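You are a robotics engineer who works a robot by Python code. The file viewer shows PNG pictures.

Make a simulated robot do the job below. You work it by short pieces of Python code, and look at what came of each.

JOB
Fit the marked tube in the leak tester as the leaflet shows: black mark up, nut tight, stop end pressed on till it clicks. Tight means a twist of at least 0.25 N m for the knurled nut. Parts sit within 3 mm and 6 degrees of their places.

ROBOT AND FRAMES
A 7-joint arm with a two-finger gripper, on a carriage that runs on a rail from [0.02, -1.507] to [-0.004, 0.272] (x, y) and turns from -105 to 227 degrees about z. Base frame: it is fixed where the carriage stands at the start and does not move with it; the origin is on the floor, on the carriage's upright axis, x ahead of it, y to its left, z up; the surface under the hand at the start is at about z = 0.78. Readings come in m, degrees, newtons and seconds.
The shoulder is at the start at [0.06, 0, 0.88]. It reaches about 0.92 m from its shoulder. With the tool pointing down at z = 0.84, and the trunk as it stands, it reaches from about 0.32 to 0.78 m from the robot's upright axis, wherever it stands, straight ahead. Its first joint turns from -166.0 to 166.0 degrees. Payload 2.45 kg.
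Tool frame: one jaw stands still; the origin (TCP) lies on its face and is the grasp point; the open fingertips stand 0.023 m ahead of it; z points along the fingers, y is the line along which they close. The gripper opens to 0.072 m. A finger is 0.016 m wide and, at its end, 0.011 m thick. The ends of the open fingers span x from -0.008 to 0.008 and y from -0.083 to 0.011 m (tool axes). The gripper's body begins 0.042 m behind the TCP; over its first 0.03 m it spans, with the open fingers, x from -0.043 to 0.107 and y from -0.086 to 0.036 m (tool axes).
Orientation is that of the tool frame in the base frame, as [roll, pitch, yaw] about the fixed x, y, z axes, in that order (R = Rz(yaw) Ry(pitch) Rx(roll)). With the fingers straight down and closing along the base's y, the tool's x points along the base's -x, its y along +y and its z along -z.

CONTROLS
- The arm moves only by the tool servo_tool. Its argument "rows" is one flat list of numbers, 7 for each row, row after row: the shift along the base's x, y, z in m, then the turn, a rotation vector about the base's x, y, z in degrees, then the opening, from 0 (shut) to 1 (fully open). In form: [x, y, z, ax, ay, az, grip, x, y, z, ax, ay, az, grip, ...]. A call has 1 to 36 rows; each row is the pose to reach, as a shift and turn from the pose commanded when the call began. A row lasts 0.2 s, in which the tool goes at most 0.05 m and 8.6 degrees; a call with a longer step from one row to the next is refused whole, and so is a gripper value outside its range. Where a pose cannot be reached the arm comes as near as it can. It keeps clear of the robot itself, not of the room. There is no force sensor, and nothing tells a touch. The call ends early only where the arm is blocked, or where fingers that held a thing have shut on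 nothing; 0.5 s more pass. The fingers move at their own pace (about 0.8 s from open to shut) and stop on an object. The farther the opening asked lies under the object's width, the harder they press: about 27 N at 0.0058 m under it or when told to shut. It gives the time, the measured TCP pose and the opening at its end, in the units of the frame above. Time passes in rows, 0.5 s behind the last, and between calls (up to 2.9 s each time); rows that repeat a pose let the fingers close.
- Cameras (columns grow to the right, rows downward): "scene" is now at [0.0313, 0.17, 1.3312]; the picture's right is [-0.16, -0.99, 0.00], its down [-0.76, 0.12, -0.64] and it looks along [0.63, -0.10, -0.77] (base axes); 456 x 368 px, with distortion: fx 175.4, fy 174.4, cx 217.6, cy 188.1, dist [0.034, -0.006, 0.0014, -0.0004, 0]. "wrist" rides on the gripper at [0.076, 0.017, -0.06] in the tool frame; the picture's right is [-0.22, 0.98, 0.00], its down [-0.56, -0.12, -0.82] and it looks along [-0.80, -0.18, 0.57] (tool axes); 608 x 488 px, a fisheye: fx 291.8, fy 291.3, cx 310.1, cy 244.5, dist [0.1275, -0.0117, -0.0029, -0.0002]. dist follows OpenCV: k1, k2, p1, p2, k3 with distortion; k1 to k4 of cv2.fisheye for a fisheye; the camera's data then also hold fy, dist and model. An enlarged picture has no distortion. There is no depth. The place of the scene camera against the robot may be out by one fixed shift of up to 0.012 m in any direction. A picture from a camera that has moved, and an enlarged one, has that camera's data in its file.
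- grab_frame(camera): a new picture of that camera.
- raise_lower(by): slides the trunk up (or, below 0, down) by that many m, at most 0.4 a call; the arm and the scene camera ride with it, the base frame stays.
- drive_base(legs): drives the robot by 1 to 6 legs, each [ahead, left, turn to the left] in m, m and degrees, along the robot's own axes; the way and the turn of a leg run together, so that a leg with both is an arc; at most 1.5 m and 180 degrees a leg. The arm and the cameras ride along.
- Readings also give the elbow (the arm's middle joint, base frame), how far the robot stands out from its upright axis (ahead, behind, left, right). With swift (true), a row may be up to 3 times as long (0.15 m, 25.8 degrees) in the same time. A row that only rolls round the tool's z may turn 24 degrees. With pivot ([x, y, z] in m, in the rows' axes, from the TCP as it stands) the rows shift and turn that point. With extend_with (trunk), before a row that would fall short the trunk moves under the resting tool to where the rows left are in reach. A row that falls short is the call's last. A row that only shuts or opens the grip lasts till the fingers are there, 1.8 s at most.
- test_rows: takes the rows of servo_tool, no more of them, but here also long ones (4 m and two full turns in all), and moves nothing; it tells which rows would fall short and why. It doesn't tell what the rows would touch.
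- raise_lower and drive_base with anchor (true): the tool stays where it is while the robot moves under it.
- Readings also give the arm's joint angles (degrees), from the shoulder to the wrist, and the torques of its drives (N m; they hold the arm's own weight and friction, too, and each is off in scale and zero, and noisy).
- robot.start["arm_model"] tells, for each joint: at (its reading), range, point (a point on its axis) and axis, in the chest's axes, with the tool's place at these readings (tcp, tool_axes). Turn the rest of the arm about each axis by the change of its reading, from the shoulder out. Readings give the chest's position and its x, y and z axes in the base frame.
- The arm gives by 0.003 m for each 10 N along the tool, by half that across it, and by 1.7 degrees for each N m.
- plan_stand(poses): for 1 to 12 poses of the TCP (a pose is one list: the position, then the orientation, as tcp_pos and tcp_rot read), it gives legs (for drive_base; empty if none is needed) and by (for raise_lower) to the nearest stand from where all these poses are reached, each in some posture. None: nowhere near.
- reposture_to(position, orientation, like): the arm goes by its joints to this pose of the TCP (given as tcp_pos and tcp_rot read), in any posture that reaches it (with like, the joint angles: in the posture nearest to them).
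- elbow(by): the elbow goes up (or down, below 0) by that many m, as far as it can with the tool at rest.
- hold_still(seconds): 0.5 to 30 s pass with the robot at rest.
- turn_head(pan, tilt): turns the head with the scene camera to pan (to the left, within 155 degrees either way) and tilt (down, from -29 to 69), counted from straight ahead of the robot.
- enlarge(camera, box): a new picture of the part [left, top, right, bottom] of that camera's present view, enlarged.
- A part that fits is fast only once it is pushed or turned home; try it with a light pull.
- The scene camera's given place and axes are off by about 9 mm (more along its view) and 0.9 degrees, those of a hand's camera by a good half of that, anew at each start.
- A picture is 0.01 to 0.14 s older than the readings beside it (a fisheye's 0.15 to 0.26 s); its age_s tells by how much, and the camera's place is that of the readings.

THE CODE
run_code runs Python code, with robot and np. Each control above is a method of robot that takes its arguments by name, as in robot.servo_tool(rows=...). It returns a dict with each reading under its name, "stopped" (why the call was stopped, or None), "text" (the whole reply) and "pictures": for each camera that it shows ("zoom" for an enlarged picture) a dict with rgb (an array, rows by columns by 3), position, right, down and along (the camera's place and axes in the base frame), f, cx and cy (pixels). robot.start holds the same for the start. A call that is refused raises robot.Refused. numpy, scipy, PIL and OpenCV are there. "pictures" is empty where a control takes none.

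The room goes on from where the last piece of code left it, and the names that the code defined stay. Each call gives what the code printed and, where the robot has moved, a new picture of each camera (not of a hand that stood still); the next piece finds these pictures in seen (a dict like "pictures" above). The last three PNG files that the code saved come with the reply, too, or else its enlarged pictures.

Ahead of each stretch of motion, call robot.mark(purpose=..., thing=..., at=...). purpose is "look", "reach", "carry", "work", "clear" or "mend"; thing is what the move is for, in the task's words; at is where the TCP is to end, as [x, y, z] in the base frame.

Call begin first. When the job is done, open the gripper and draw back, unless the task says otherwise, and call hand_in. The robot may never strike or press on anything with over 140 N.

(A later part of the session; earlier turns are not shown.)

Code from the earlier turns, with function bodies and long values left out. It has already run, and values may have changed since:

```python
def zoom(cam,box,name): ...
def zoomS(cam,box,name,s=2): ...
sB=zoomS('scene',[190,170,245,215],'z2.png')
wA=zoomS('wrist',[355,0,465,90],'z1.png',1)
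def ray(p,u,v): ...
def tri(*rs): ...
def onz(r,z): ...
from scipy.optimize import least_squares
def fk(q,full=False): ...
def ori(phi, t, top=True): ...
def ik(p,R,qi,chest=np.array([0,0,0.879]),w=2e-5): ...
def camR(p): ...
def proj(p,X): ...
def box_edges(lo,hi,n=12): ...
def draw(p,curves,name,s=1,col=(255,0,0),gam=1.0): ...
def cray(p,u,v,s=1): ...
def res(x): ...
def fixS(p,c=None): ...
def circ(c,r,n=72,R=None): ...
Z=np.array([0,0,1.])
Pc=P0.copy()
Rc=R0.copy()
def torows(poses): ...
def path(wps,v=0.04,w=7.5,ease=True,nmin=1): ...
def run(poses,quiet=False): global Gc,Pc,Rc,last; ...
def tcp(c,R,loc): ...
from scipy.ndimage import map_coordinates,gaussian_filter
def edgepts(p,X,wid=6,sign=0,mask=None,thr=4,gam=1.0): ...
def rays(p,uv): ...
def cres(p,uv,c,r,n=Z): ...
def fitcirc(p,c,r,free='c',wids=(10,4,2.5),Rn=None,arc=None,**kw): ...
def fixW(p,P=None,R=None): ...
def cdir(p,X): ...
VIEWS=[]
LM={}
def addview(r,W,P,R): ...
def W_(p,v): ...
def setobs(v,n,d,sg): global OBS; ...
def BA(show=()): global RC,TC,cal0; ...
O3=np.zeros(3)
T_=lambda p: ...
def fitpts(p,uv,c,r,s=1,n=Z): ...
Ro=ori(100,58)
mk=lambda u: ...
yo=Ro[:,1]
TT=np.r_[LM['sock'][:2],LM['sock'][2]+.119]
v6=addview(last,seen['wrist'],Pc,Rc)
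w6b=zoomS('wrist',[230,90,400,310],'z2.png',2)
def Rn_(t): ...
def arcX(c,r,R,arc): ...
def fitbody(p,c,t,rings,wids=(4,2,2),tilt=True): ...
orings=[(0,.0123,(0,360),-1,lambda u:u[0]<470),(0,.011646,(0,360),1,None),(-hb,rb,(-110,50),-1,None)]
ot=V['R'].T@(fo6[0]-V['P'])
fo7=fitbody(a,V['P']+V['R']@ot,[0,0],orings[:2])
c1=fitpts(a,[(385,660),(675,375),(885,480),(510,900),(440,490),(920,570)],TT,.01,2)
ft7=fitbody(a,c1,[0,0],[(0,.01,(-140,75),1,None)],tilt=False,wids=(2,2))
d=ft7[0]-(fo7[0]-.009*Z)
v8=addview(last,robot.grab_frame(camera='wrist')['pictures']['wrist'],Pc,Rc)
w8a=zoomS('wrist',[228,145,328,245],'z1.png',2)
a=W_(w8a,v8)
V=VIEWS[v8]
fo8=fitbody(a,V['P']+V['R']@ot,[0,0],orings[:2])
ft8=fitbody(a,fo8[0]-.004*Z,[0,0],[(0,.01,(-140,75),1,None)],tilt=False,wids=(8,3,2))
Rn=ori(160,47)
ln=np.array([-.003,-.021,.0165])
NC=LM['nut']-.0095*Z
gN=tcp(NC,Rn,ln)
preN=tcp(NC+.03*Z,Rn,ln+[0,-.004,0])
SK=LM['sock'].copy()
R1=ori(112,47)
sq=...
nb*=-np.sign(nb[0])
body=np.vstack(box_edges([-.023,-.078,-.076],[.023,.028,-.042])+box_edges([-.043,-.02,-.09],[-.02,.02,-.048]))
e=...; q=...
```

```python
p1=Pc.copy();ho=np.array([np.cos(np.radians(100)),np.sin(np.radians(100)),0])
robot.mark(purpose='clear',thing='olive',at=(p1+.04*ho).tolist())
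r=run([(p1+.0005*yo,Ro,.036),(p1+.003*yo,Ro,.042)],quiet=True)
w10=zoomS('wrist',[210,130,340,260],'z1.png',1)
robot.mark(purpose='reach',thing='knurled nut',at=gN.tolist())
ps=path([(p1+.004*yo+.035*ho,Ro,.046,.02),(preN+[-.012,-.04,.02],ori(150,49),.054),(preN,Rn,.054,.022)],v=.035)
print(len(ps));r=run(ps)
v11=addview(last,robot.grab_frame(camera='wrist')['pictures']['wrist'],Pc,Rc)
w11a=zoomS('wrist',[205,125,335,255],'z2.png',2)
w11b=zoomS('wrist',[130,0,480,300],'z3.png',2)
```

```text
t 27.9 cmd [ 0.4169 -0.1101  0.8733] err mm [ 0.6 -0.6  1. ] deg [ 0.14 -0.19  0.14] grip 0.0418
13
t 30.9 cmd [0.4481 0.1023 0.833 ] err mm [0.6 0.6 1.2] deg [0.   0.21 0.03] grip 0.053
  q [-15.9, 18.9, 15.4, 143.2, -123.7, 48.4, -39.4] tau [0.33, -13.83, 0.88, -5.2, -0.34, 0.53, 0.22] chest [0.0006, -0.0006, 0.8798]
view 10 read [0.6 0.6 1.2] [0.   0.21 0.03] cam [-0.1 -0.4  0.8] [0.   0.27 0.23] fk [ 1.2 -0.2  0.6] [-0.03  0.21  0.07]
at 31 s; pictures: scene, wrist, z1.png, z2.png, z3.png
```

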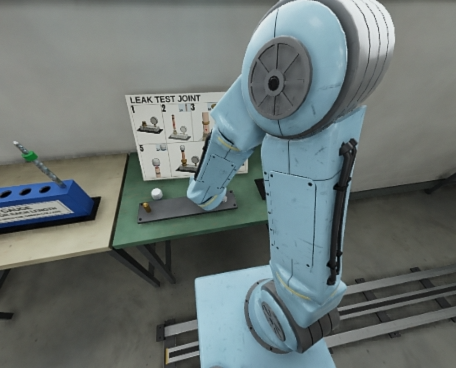

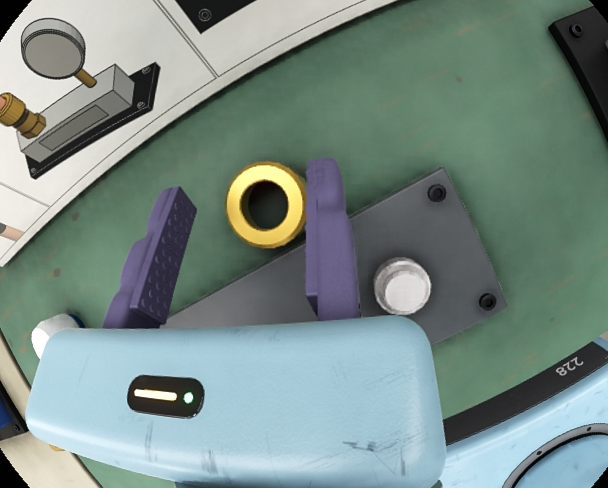

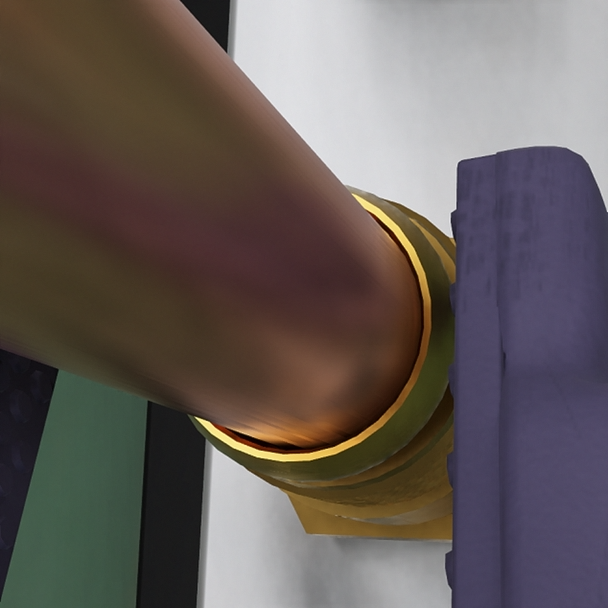

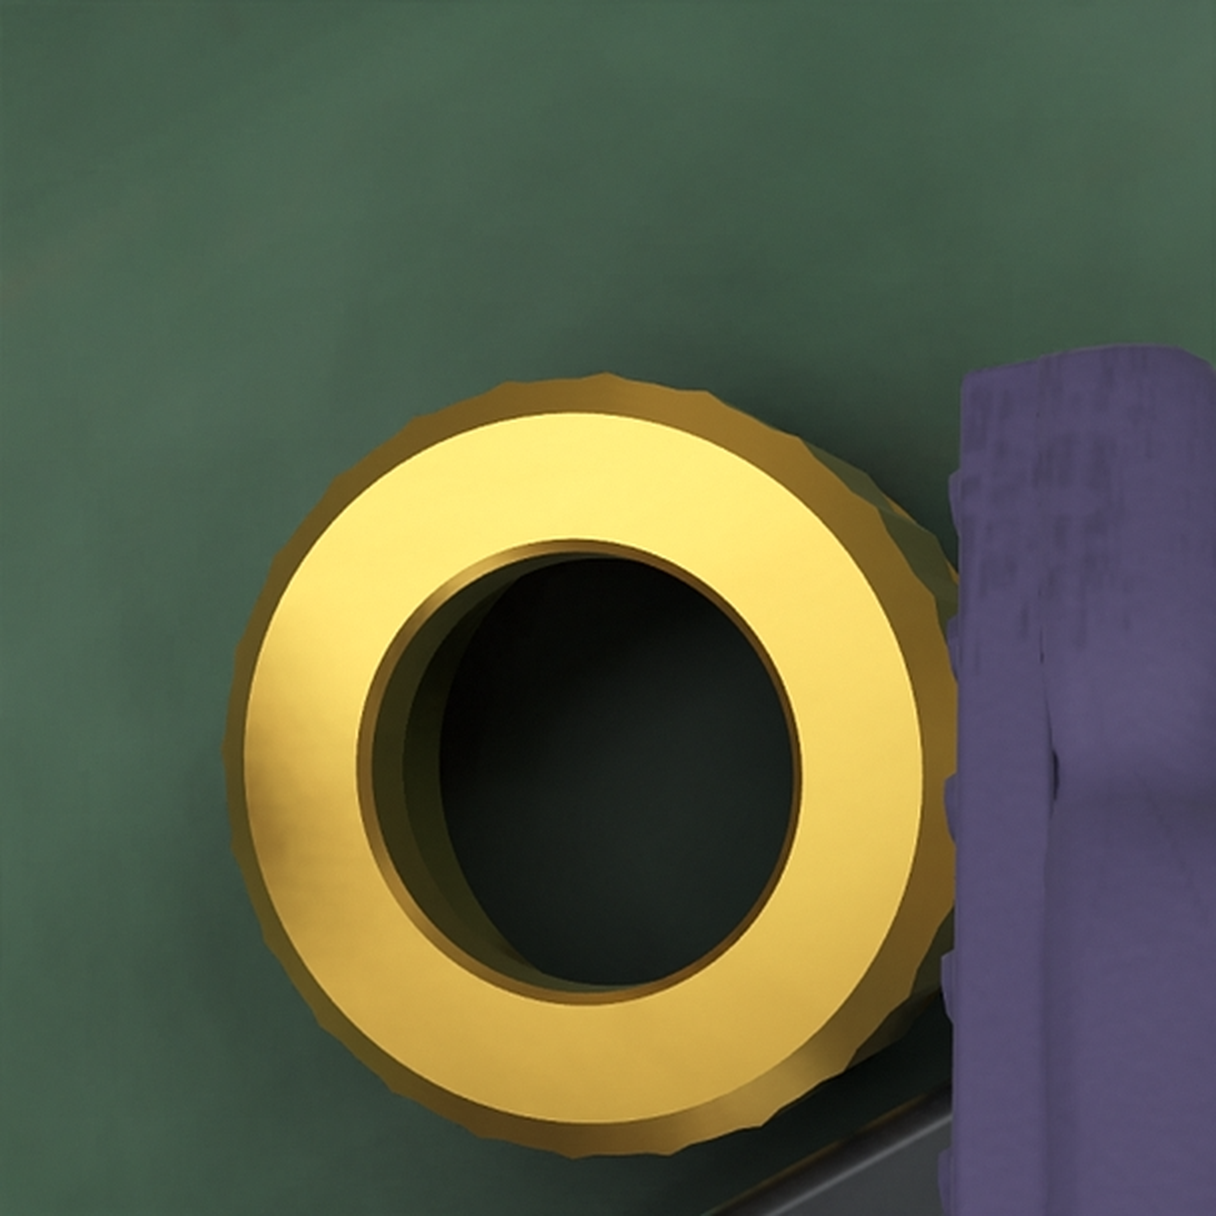

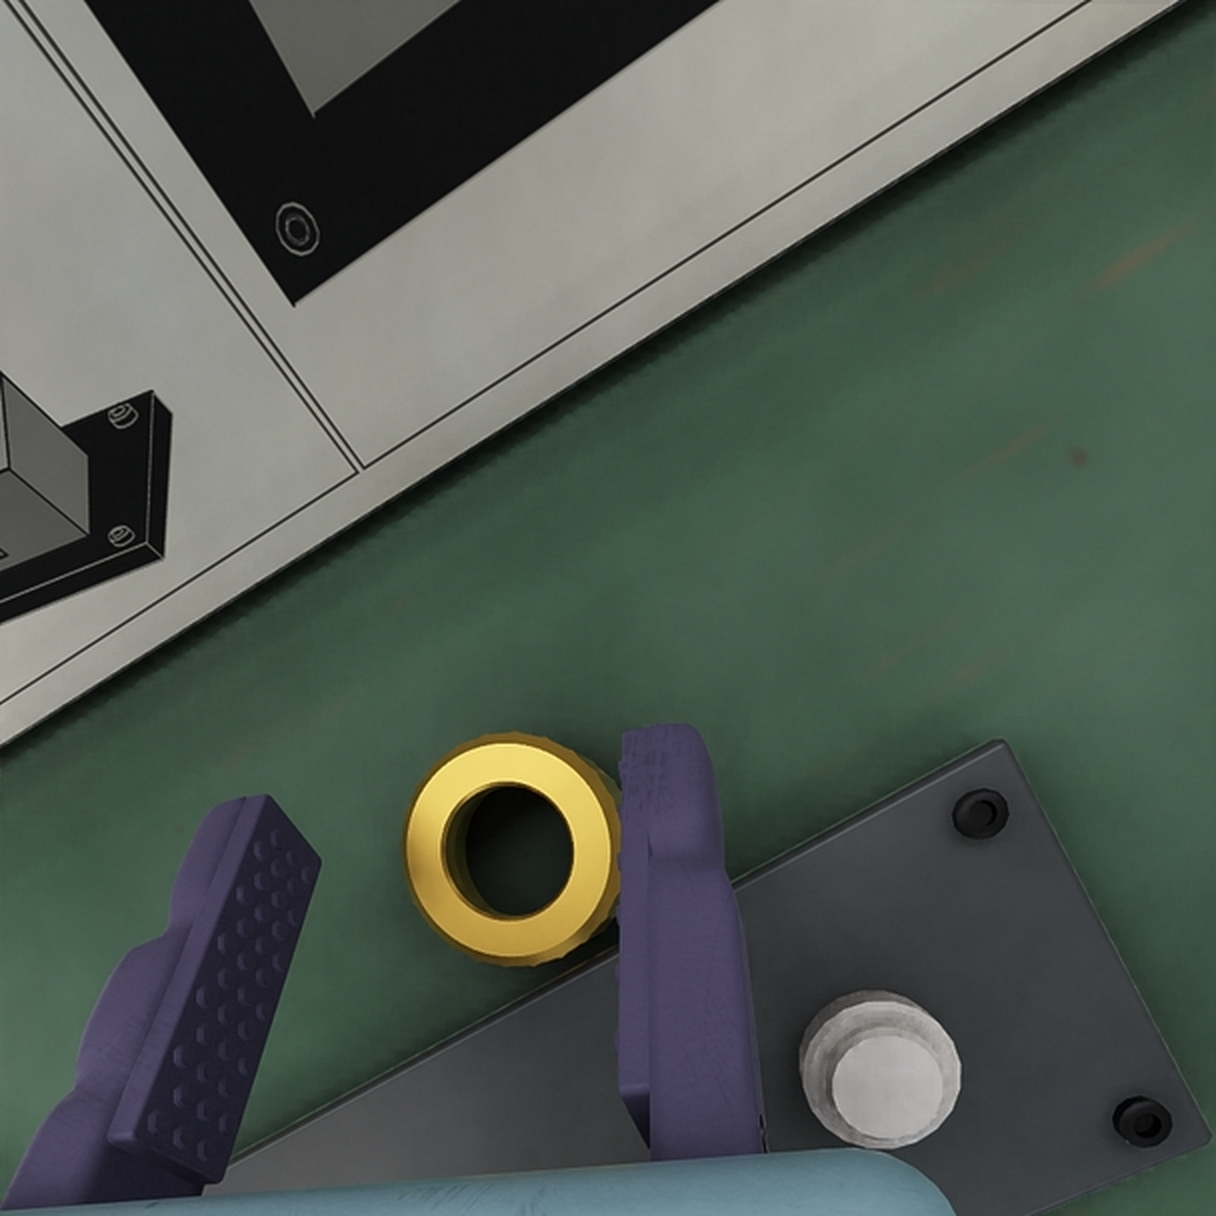

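```python
a=W_(w11a,v11)
c0=fitpts(a,[(244,760),(575,412),(922,770),(590,1122)],LM['nut'],.0185,2)
fn=fitcirc(a,c0,.0185,sign=-1,wids=(3,2));print(fn)
setobs(v11,'nut',cdir(a,fn[0]),.0005)
for n,uv in dict(spot3=(1078,457),sFR=(983,811),sNR=(1147,1122)).items(): setobs(v11,n,cray(w11b,*uv,2),.0013)
for n,uv in dict(tNR=(925,138),tFL=(497,1050),tNL=(889,1075)).items(): setobs(v6,n,cray(w6b,*uv,2),.0013)
for v,p in ((-1,fixS(sB)),(0,W_(wA,0))):
    f=fitcirc(p,LM['nut'],.0185,free='r',sign=-1,wids=(2,1.5));print(f)
    if v==0:setobs(v,'nut',cdir(p,f[0]),.0006)
BA(('sock','nut','cap','spot3','sFR'))
a=W_(w11a,v11);V=VIEWS[v11]
fn=fitcirc(a,LM['nut'],.0185,free='r',sign=-1,wids=(5,2));fi=fitcirc(a,LM['nut'],.0121,free='r',sign=1,wids=(3,2));print(fn,fi)
for uv in ((607,373),(221,750),(670,1155),(845,1072)):print(np.linalg.norm((onz(ray(a,uv[0]/2-.25,uv[1]/2-.25),fn[0][2]-.0025)-fn[0])[:2]))
b=W_(w11b,v11);zt=LM['sFR'][2]-.003
e1=onz(ray(b,500,370),zt);e2=onz(ray(b,120,580),zt);print(e1,e2)
NC=fn[0]-.009*Z;gN=tcp(NC,Rn,ln)
for yy in (.003,.014,.017,-.05,-.062):
    L=np.array([[-.008,yy,z] for z in np.linspace(.023,-.02,87)])@Rn.T+gN
    xe=e1[0]+(L[:,1]-e1[1])*(e2[0]-e1[0])/(e2[1]-e1[1]);m=L[:,0]<xe
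    print(yy,'min z',L[:,2].min().round(4),'over tray',(L[m,2].min()-zt).round(4) if m.any() else None)
```

```text
(array([0.4651, 0.1241, 0.8006]), 0.0185, 0.013, 180)
(array([0.4668, 0.1223, 0.799 ]), np.float64(0.01864308021614426), 0.05, 166)
(array([0.4665, 0.1224, 0.799 ]), np.float64(0.01859642154854952), 0.012, 180)
cost 27.9 TC [ 0.0744  0.0163 -0.064 ] [0.0004 0.0003 0.0004] rc [ 0.26  0.23 -0.24] [0.09 0.08 0.08] scene [ 0.0145  0.0005 -0.0169] [-0.9   0.84  0.06] [0.0003 0.0006] {'tubeo': np.float64(0.011), 'tubei': np.float64(0.01), 'socki': np.float64(0.01213)}
big []
 v 0 [-0.2  0.4  0.4] [-0.02  0.1   0.08]
 v 1 [-0.1  0.8 -0.7] [ 0.17  0.13 -0.09]
 v 2 [-0.3  0.1  0.6] [ 0.11  0.12 -0.12]
 v 3 [ 0.3 -1.1 -0.6] [ 0.13  0.2  -0.08]
 v 4 [ 0.2 -0.3  0.9] [ 0.15  0.15 -0.1 ]
 v 5 [-0.4 -0.8  0.8] [ 0.07 -0.18  0.08]
 v 6 [ 0.3 -0.2  1.2] [ 0.04 -0.14  0.02]
 v 7 [-0.1 -0.7  1.2] [ 0.01 -0.05  0.04]
 v 8 [-0.1  0.3  0.5] [-0.01 -0.09 -0.02]
 v 9 [ 0.2 -0.9  0.3] [ 0.   -0.07 -0.05]
 v 10 [ 0.4 -1.2  0.2] [-0.04  0.14 -0.06]
sock [ 0.4348 -0.1212  0.8545]
nut [0.4653 0.1226 0.8006]
cap [0.4637 0.3189 0.8102]
spot3 [0.4781 0.0062 0.7786]
sFR [0.4328 0.0488 0.7935]
(array([0.4653, 0.1226, 0.8006]), np.float64(0.018464132937984098), 0.013, 180) (array([0.4653, 0.1226, 0.8006]), np.float64(0.012143744901060077), 0.008, 180)
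0.020793304557059033
0.02093003086150578
0.020908662590858374
0.020932131799882733
[0.4419 0.0407 0.7905] [0.4382 0.2099 0.7905]
0.003 min z 0.7835 over tray 0.0111
0.014 min z 0.7835 over tray 0.007
0.017 min z 0.7835 over tray 0.006
-0.05 min z 0.7835 over tray None
-0.062 min z 0.7835 over tray None
at 31 s; pictures: none, as the robot has not moved
```

```python
NC=fn[0]-.010*Z;ln=np.array([-.003,-.0209,.016]);gN=tcp(NC,Rn,ln)-.7*(V['P']-V['Pc']);yn=Rn[:,1]
robot.mark(purpose='reach',thing='knurled nut',at=gN.tolist())
r=run(path([(gN+.003*yn+.005*Z,Rn,.051),(gN,Rn,.048,.006)],v=.012)+[(gN,Rn,0.0)])
TT=np.array([.435,-.1212,.9727]);R1=ori(120,47)
if .038<r['grip_width']<.044:
    h=tcp(TT+.018*Z,R1,ln)
    robot.mark(purpose='carry',thing='knurled nut',at=tcp(LM['sock']+.008*Z,R1,ln).tolist())
    r=run(path([(gN+.03*Z,Rn,0,.02),(h+[.004,.055,.008],ori(126,47),0),(h,R1,0,.022)],v=.035))
    v12=addview(last,robot.grab_frame(camera='wrist')['pictures']['wrist'],Pc,Rc)
    w12=zoomS('wrist',[185,125,325,265],'z1.png',2)
    s12=zoomS('scene',[258,125,312,190],'z2.png',2)
    a=W_(w12,v12);V=VIEWS[v12];nt=V['P']+V['R']@ln+.01*Z
    draw(a,[circ(nt,.018464),circ(TT,.01)],'z1.png',2,gam=.7)
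```

```text
t 33.1 cmd [0.4488 0.1071 0.8035] err mm [ 0.2 -0.   1.2] deg [0.07 0.19 0.  ] grip 0.0396
  q [-16.6, 24.4, 15.7, 143.9, -130.2, 53.0, -33.5] tau [-0.19, -14.88, 0.87, -4.28, -0.19, 0.74, 0.19] chest [0.0006, -0.0005, 0.8798]
t 36.4 cmd [ 0.4121 -0.1233  1.0038] err mm [ 0.3 -0.9 -0.8] deg [0.09 0.05 0.2 ] grip 0.0396
  q [-0.3, -5.3, -1.9, 131.4, -76.4, 51.9, -92.0] tau [-0.3, -8.58, 0.46, -8.98, -0.71, 0.03, 0.2] chest [0.0006, -0.0005, 0.8798]
view 11 read [ 0.3 -0.9 -0.8] [0.09 0.05 0.2 ] cam [ 0.2 -2.1 -1.4] [0.02 0.03 0.37] fk [ 0.5 -0.6 -0.1] [ 0.   -0.06  0.25]
at 36 s; pictures: scene, wrist, z2.png, z1.png
```

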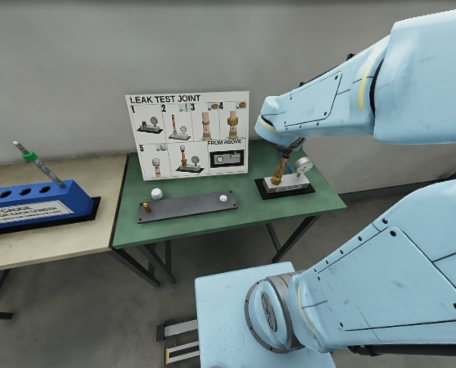

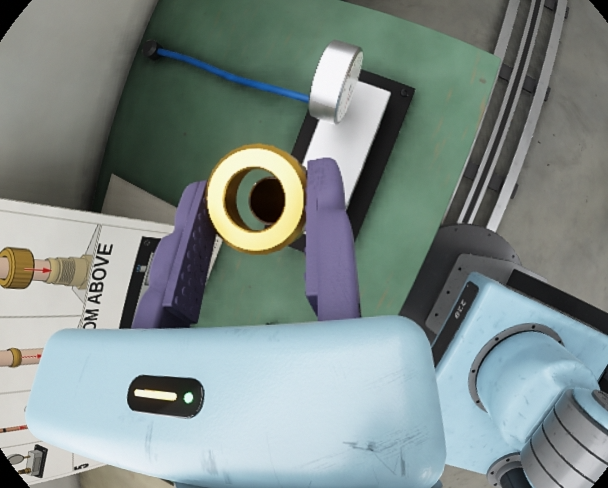

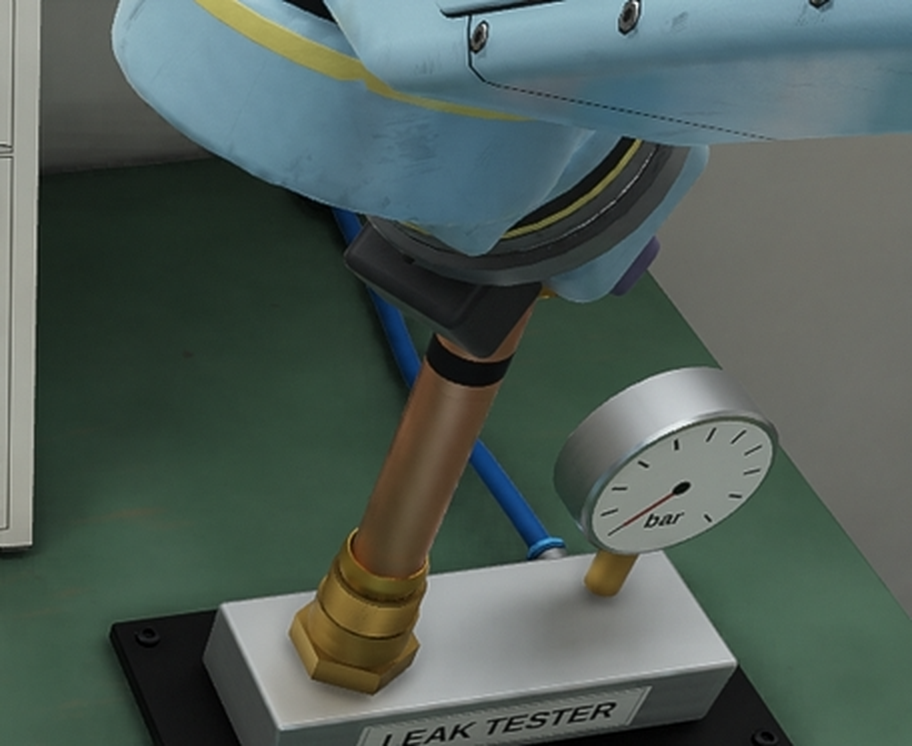

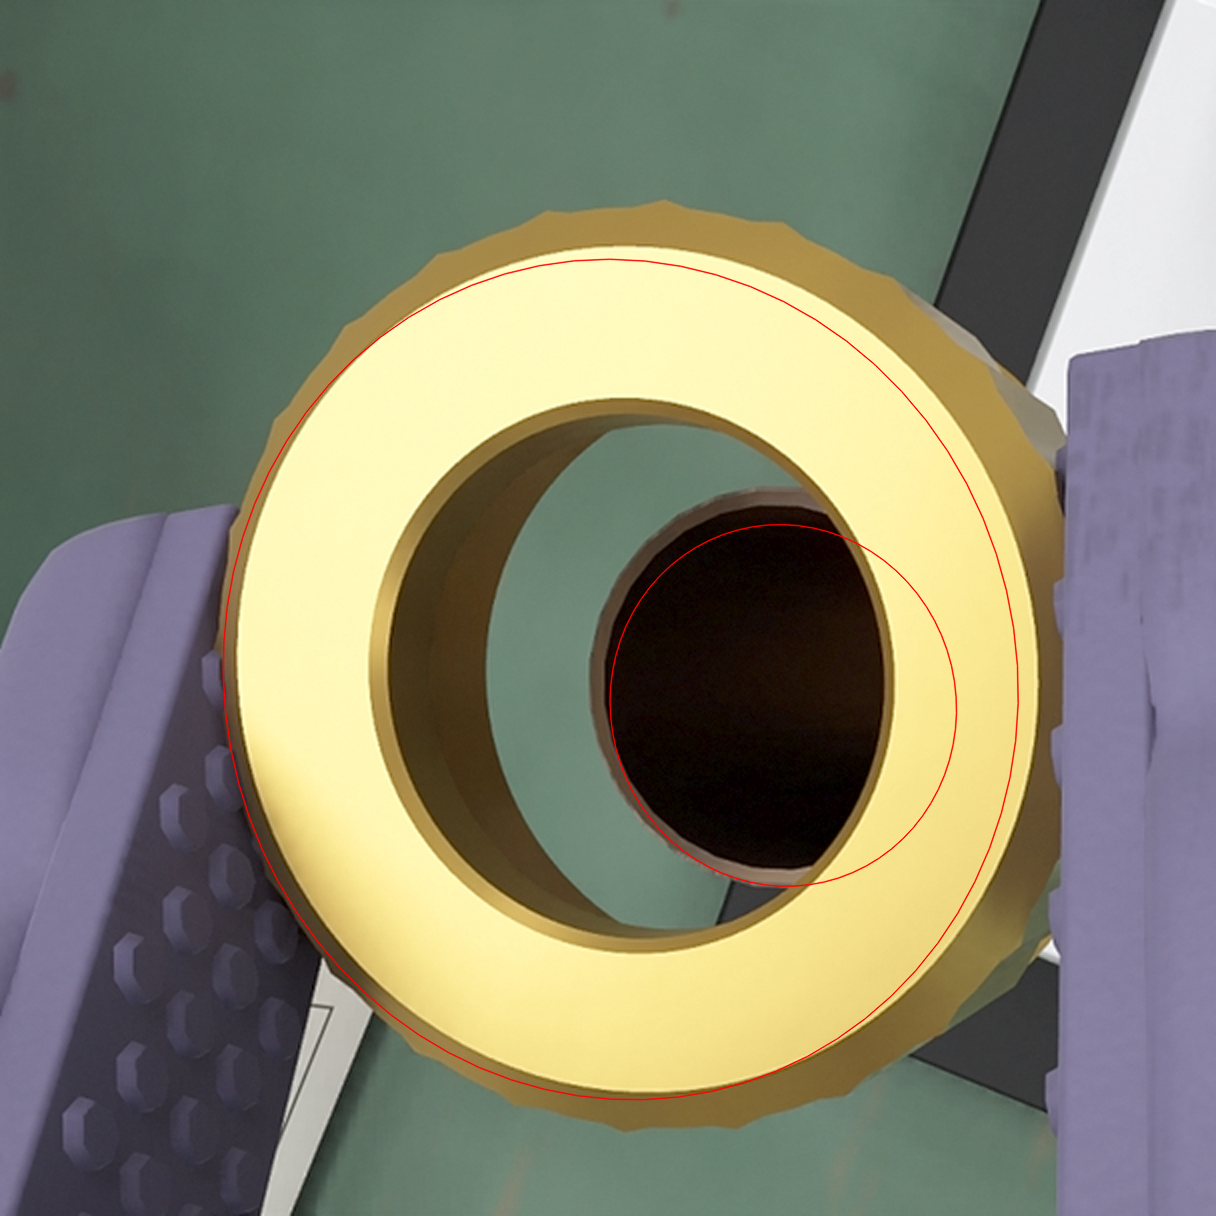

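```python
nrings=[(0,.018464,(0,360),-1,None),(0,.012144,(0,360),1,None)]
c0=fitpts(a,[(238,660),(625,246),(1038,680),(650,1091)],nt,.018464,2)
fn12=fitbody(a,c0,[0,0],nrings);ntl=V['R'].T@(fn12[0]-V['P']);print(fn12,np.degrees(fn12[1]),ntl)
c1=fitpts(a,[(605,680),(775,504),(790,868),(660,553),(670,828)],TT,.01,2)
ft12=fitbody(a,c1,[0,0],[(0,.01,(-75,120),1,None)],tilt=False,wids=(2,2));d=ft12[0]-fn12[0];print(ft12,d)
assert np.hypot(*d[:2])<.003
r=run(path([(Pc+d*[1,1,0]-.008*Z,R1,0),(Pc+d+.008*Z,R1,0)],v=.006))
v13=addview(last,robot.grab_frame(camera='wrist')['pictures']['wrist'],Pc,Rc)
w13=zoomS('wrist',[185,125,325,265],'z1.png',2)
a=W_(w13,v13);V=VIEWS[v13]
fn13=fitbody(a,V['P']+V['R']@ntl,[0,0],nrings)
ft13=fitbody(a,fn13[0]-.008*Z,[0,0],[(0,.01,(-75,120),1,None)],tilt=False,wids=(7,2,2));d=ft13[0]-fn13[0];print(fn13,ft13,d)
draw(a,[circ(ft13[0],.01)],'z1.png',2,gam=.6)
```

```text
(array([ 0.4345, -0.1229,  1.0003]), array([-0.0013, -0.0013]), 0.004, [180, 180]) [-0.0746 -0.0755] [ 0.0048 -0.0199  0.0091]
(array([ 0.4354, -0.1221,  0.9734]), array([-0., -0.]), 0.015, [98]) [ 0.001   0.0008 -0.0269]
t 37.8 cmd [ 0.413  -0.1225  0.9849] err mm [1.2 0.6 0.2] deg [0.05 0.11 0.23] grip 0.0396
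  q [-0.2, -3.6, -1.6, 133.3, -79.2, 50.2, -86.7] tau [-0.38, -8.43, 0.49, -8.81, -0.65, 0.03, 0.22] chest [0.0007, -0.0005, 0.8798]
view 12 read [1.2 0.6 0.2] [0.05 0.11 0.23] cam [0.9 0.9 0.4] [-0.06  0.02  0.3 ] fk [ 1.1 -0.2  1.2] [-0.03 -0.07  0.22]
(array([ 0.4359, -0.1206,  0.9823]), array([-0.0022, -0.0013]), 0.006, [180, 180]) (array([ 0.4352, -0.1209,  0.9751]), array([-0., -0.]), 0.049, [67]) [-0.0008 -0.0003 -0.0072]
at 38 s; pictures: scene, wrist, z1.png
```

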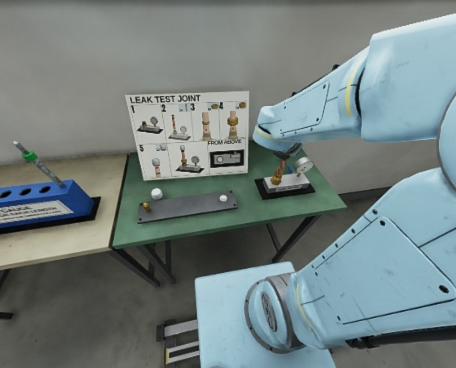

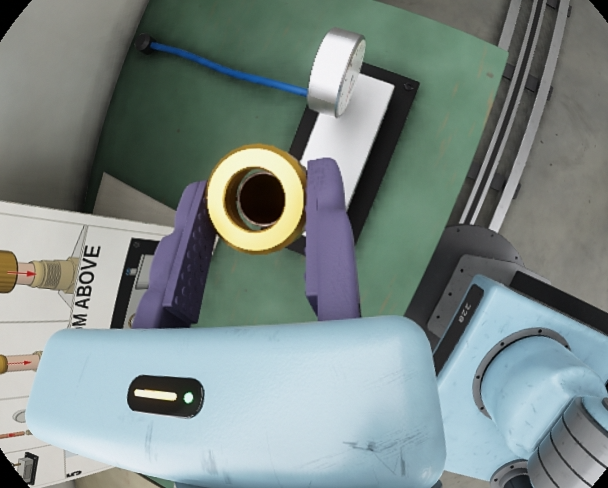

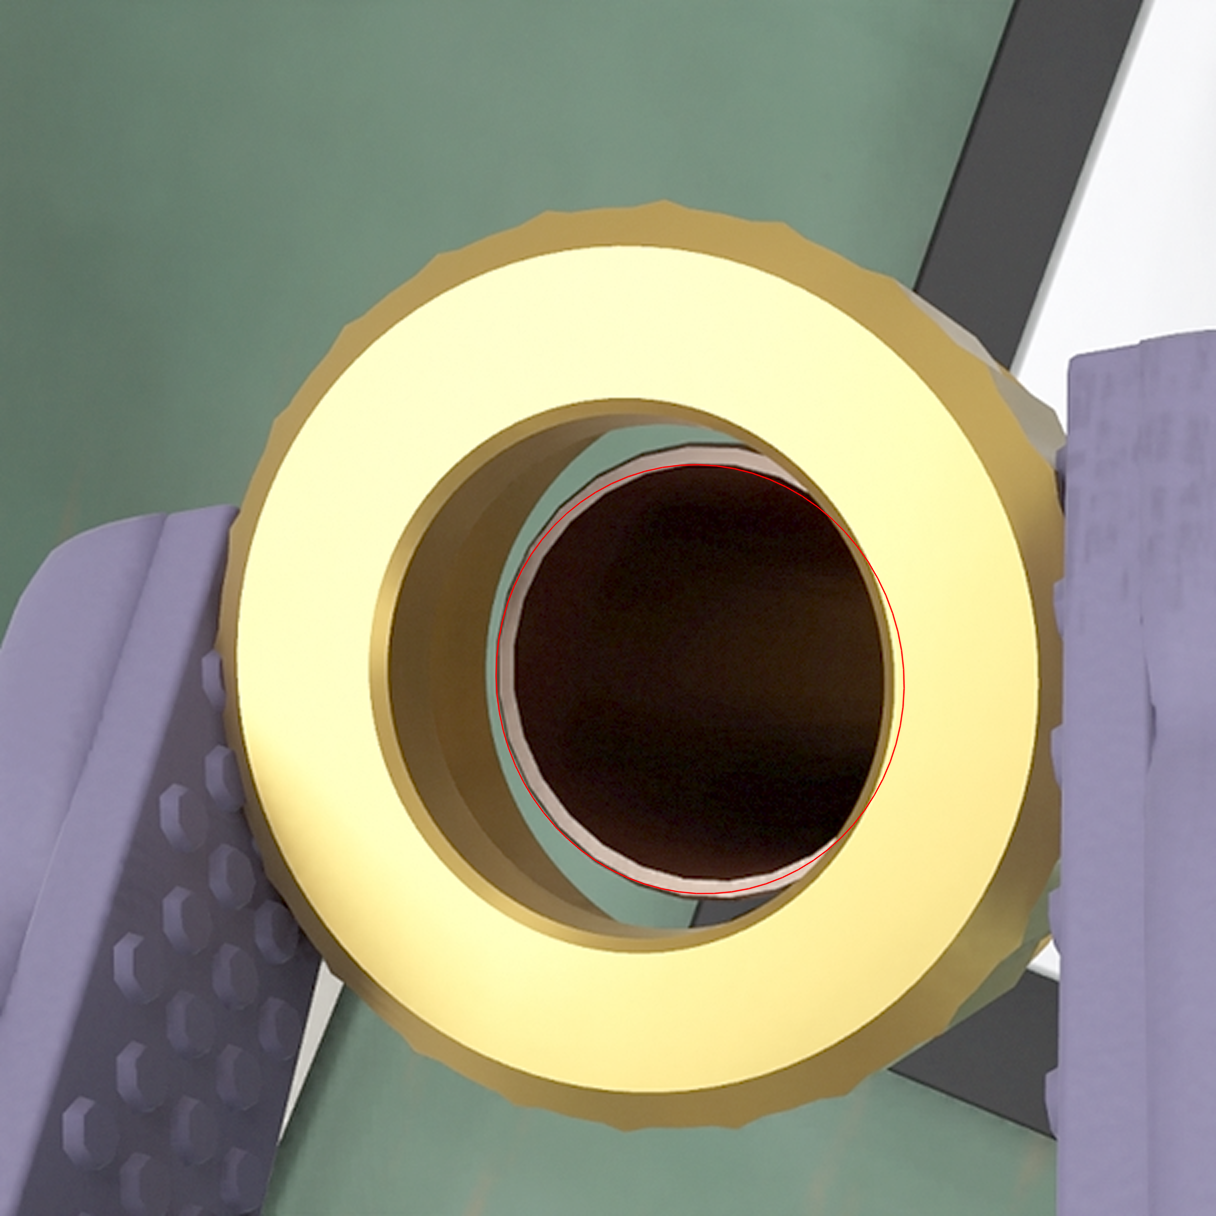

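```python
c1=fitpts(a,[(515,665),(700,464),(720,882),(570,525),(590,840)],TT,.01,2)
ft13=fitbody(a,c1,[0,0],[(0,.01,(-75,120),1,None)],tilt=False,wids=(2,2));d=ft13[0]-fn13[0];print(ft13,d)
assert np.hypot(*d[:2])<.0012
e=Pc+d*[.8,.8,1]   # nut top level with tube top
e2=e-.094*Z
ps=path([(e+.006*Z,R1,0,.003),(e-.002*Z,R1,0,.003),(e2,R1,0)],v=.011,ease=True)
print(robot.test_rows(rows=torows(ps))['text'])
robot.mark(purpose='carry',thing='knurled nut',at=(e2-.006*Z).tolist())
r=run(ps)
v14=addview(last,robot.grab_frame(camera='wrist')['pictures']['wrist'],Pc,Rc)
w14=zoomS('wrist',[185,125,345,285],'z1.png',2)
s14=zoomS('scene',[250,130,312,200],'z2.png',2)
```

```text
(array([ 0.4357, -0.121 ,  0.9719]), array([ 0., -0.]), 0.013, [98]) [-0.0002 -0.0004 -0.0104]
every row is in reach
t 41.2 cmd [ 0.4129 -0.1229  0.8804] err mm [-1.  -0.4  1.8] deg [0.05 0.11 0.23] grip 0.0396
  q [0.0, 9.1, -1.8, 143.4, -103.9, 44.3, -50.8] tau [-0.53, -11.86, 0.14, -6.66, -0.29, 0.64, 0.19] chest [0.0006, -0.0005, 0.8798]
view 13 read [-1.  -0.4  1.8] [0.05 0.11 0.23] cam [ 0.2 -1.6 -0.7] [-0.15  0.08  0.41] fk [-0.2 -0.6  0.3] [0.01 0.12 0.23]
at 41 s; pictures: scene, wrist, z1.png, z2.png
```

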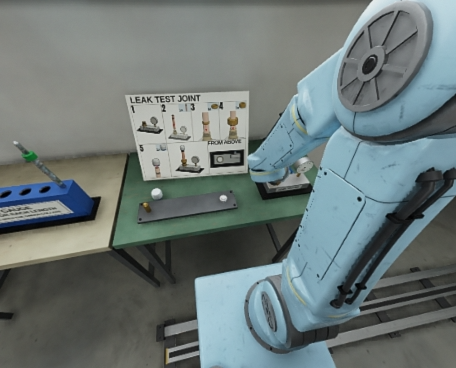

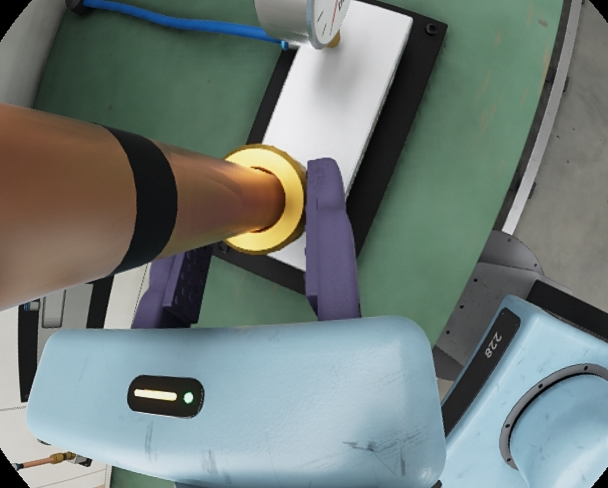

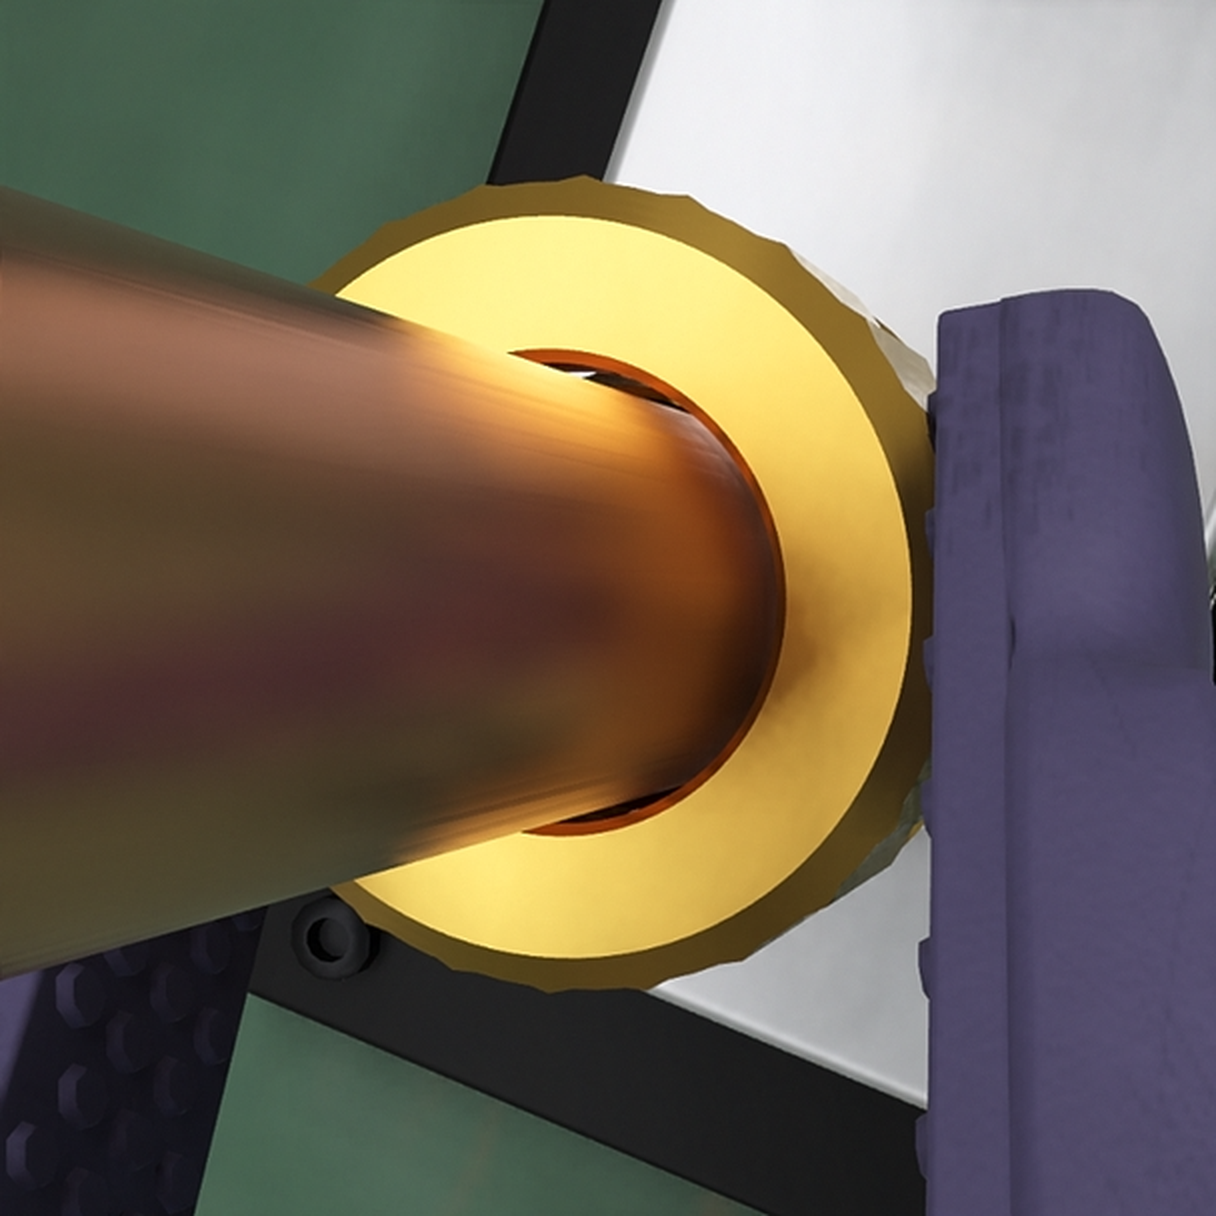

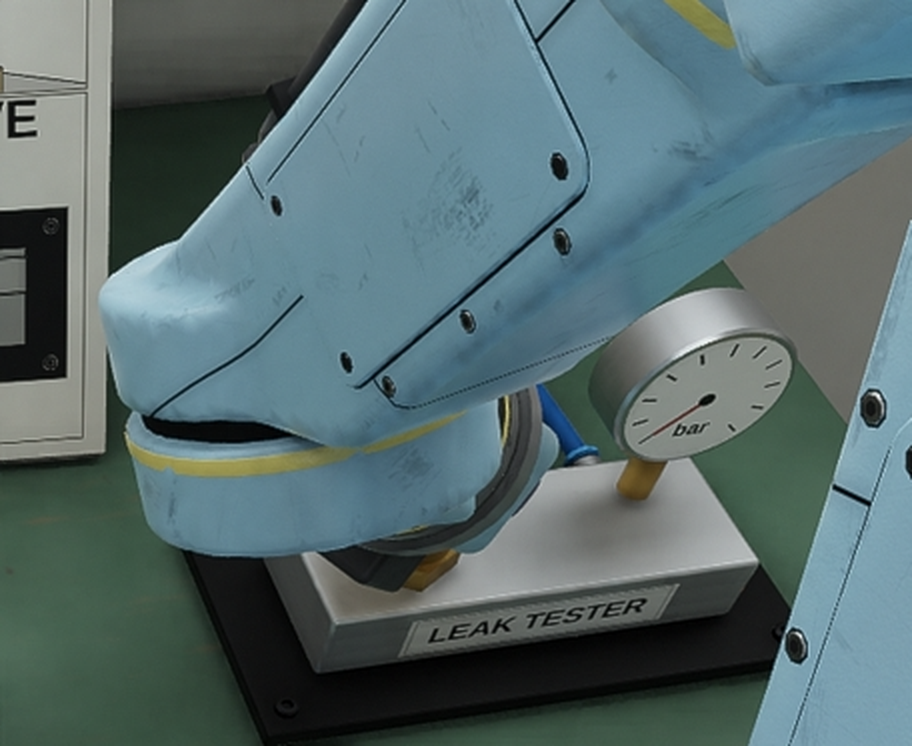

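```python
RL=ori(120,47)   # fixed local frame for measuring
def L_(p): return fixW(p,O3,RL)
def zm(cam,box): return robot.enlarge(camera=cam,box=box)['pictures']['zoom']
def flute(p,c):
    an=np.radians(np.r_[np.arange(-95,-35,.5),np.arange(100,150,.5)]);rr=np.arange(.0195,.0220,.00002);out=[]
    im=p['rgb'].astype(float);ch=(im[...,0]-im[...,2])/(im.sum(2)+30)
    for t in an:
        uv=proj(p,c-.0025*Z+np.c_[rr*np.cos(t),rr*np.sin(t),0*rr]);pr=gaussian_filter(map_coordinates(ch,[uv[:,1],uv[:,0]],order=1),5)
        out.append(rr[np.argmin(np.gradient(pr))])
    out=np.array(out);s=least_squares(lambda x:1000*(x[0]+x[1]*np.cos(24*an)+x[2]*np.sin(24*an)+x[3]*np.sin(an)+x[4]*np.cos(an)-out),[.0207,0,0,0,0],loss='cauchy',f_scale=.1,x_scale=1e-3)
    return round(float(np.degrees(np.arctan2(s.x[2],s.x[1]))/24),2),round(float(np.hypot(*s.x[1:3])*1000),2)
MK={'h':.0605}
def meas(guess=None,show=False):
    p=L_(zm('wrist',[185,125,325,265]));m=L_(zm('wrist',[60,110,240,290]))
    c=RL@ntl if guess is None else guess
    f=fitbody(p,c,[0,0],[(0,.018464,(95,325),-1,lambda u:u[0]<522),(0,.012144,(115,305),1,None)],wids=(14,5,2,2))
    ph=flute(p,f[0])
    k=fitbody(m,f[0]+MK['h']*Z,[0,0],[(0,.0111,(150,265),1,None)],tilt=False,wids=(24,8,3,2))
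    MK['h']=k[0][2]-f[0][2]
    print('  nut top(local,mm)',(1000*(f[0]-RL@ntl)).round(2),'tilt',np.degrees(f[1]).round(2),f[2],'flute',ph,'mark-nut',(1000*(k[0]-f[0])).round(2),k[2:])
    if show: draw(p,[circ(f[0],.018464,R=Rn_(f[1]))],'z1.png',1);draw(m,[circ(k[0],.0111)],'z2.png',1)
    return f,ph,k
m0=meas()
robot.mark(purpose='carry',thing='knurled nut',at=(Pc-.0055*Z).tolist())
r=run(path([(Pc+[-.0002,.0004,-.0055],R1,0)],v=.002,ease=False))
MK['h']+=.004;m1=meas(show=True)
```

```text
nut top(local,mm) [ 0.   -0.01  0.  ] tilt [-0.08 -0.09] 0.004 flute (1.93, 0.12) mark-nut [ 0.53  0.16 62.3 ] (0.017, [58])
t 42.1 cmd [ 0.4127 -0.1225  0.8749] err mm [ 0.3 -0.   1.8] deg [0.09 0.05 0.2 ] grip 0.0396
  q [0.0, 9.8, -1.8, 143.7, -105.2, 44.4, -49.1] tau [-0.69, -11.58, 0.72, -6.61, -0.4, 0.19, 0.16] chest [0.0007, -0.0006, 0.8798]
  nut top(local,mm) [-0.03  0.17  0.03] tilt [-0.07 -0.02] 0.004 flute (1.55, 0.11) mark-nut [ 0.41 -0.13 65.73] (0.017, [58])
at 42 s; pictures: scene, wrist, z1.png, z2.png
```

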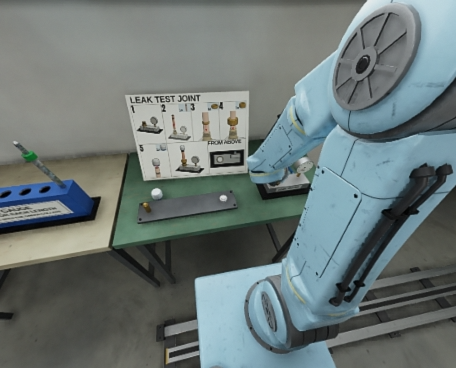

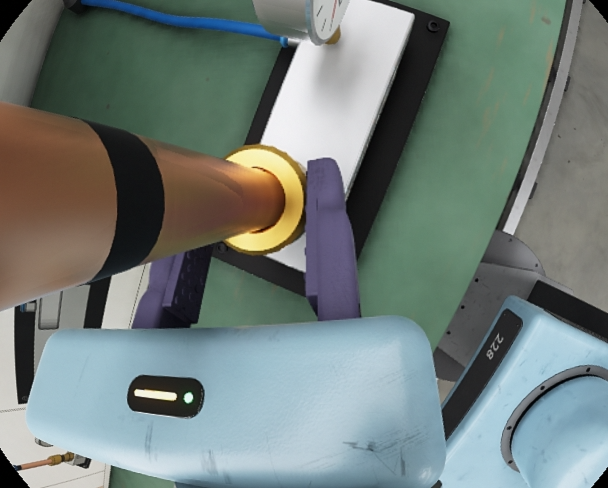

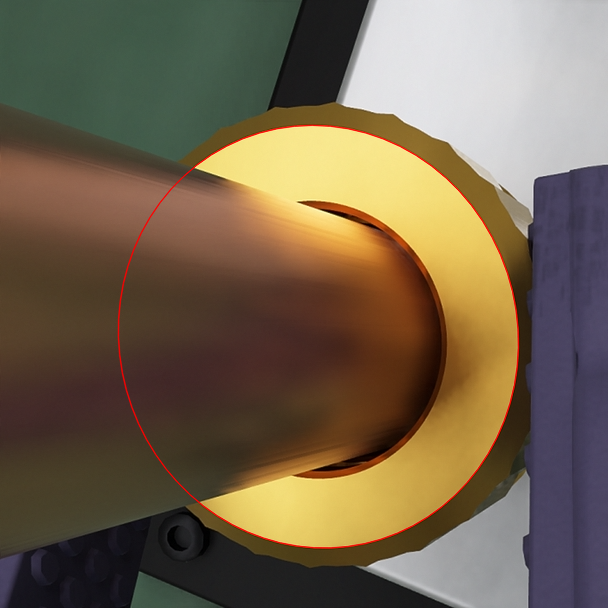

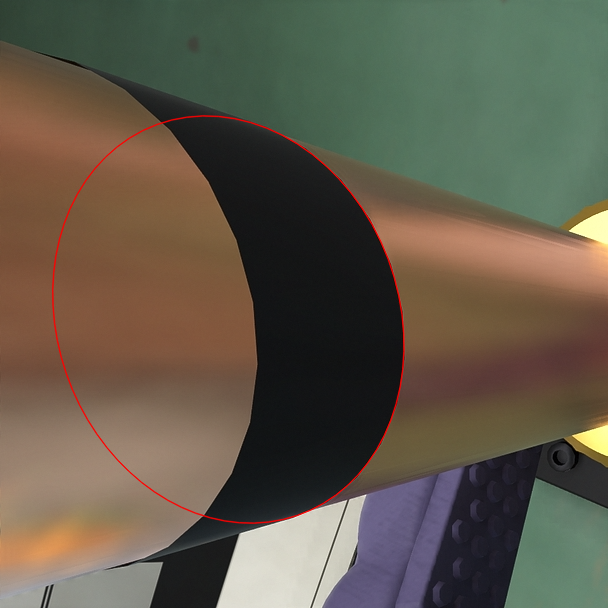

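```python
AXc=Pc+Rc@ntl;print(AXc)
def arc(ph0,ph1,top0,dz,g,loc,w=7.5,gap=0.0):
    n=int(np.ceil(abs(ph1-ph0)/w))+1;k=np.ones(n)
    if n>2:k[0]=k[-1]=.5
    out=[]
    for u in np.cumsum(k)/k.sum():
        R=ori(ph0+(ph1-ph0)*u,47);gp=gap*min(1,(1-u)*6)
        out.append((tcp(top0+dz*u*Z,R,loc)+gp*R[:,1],R,g))
    return out
ps=arc(120,30,AXc,-.0004,0,ntl)
robot.mark(purpose='work',thing='knurled nut',at=ps[-1][0].tolist())
r=run(ps);PH=30;AXc=Pc+Rc@ntl
m2=meas(show=True)
s15=zoomS('scene',[230,110,322,200],'z3.png',2)
```

```text
[ 0.4349 -0.1211  0.8722]
t 45.1 cmd [ 0.4335 -0.0989  0.8745] err mm [ 0.3 -0.1  2.2] deg [ 0.16 -0.14  0.03] grip 0.0394
  q [-0.7, 30.7, -6.1, 106.1, -53.7, 101.5, -56.6] tau [-1.48, -17.26, 0.77, -6.44, 0.83, 0.68, 0.28] chest [0.0003, -0.0001, 0.8803]
  nut top(local,mm) [-0.08  0.07 -0.07] tilt [ 0.03 -0.07] 0.004 flute (1.47, 0.11) mark-nut [ 6.61  0.67 54.59] (0.038, [7])
at 45 s; pictures: scene, wrist, z1.png, z2.png, z3.png
```

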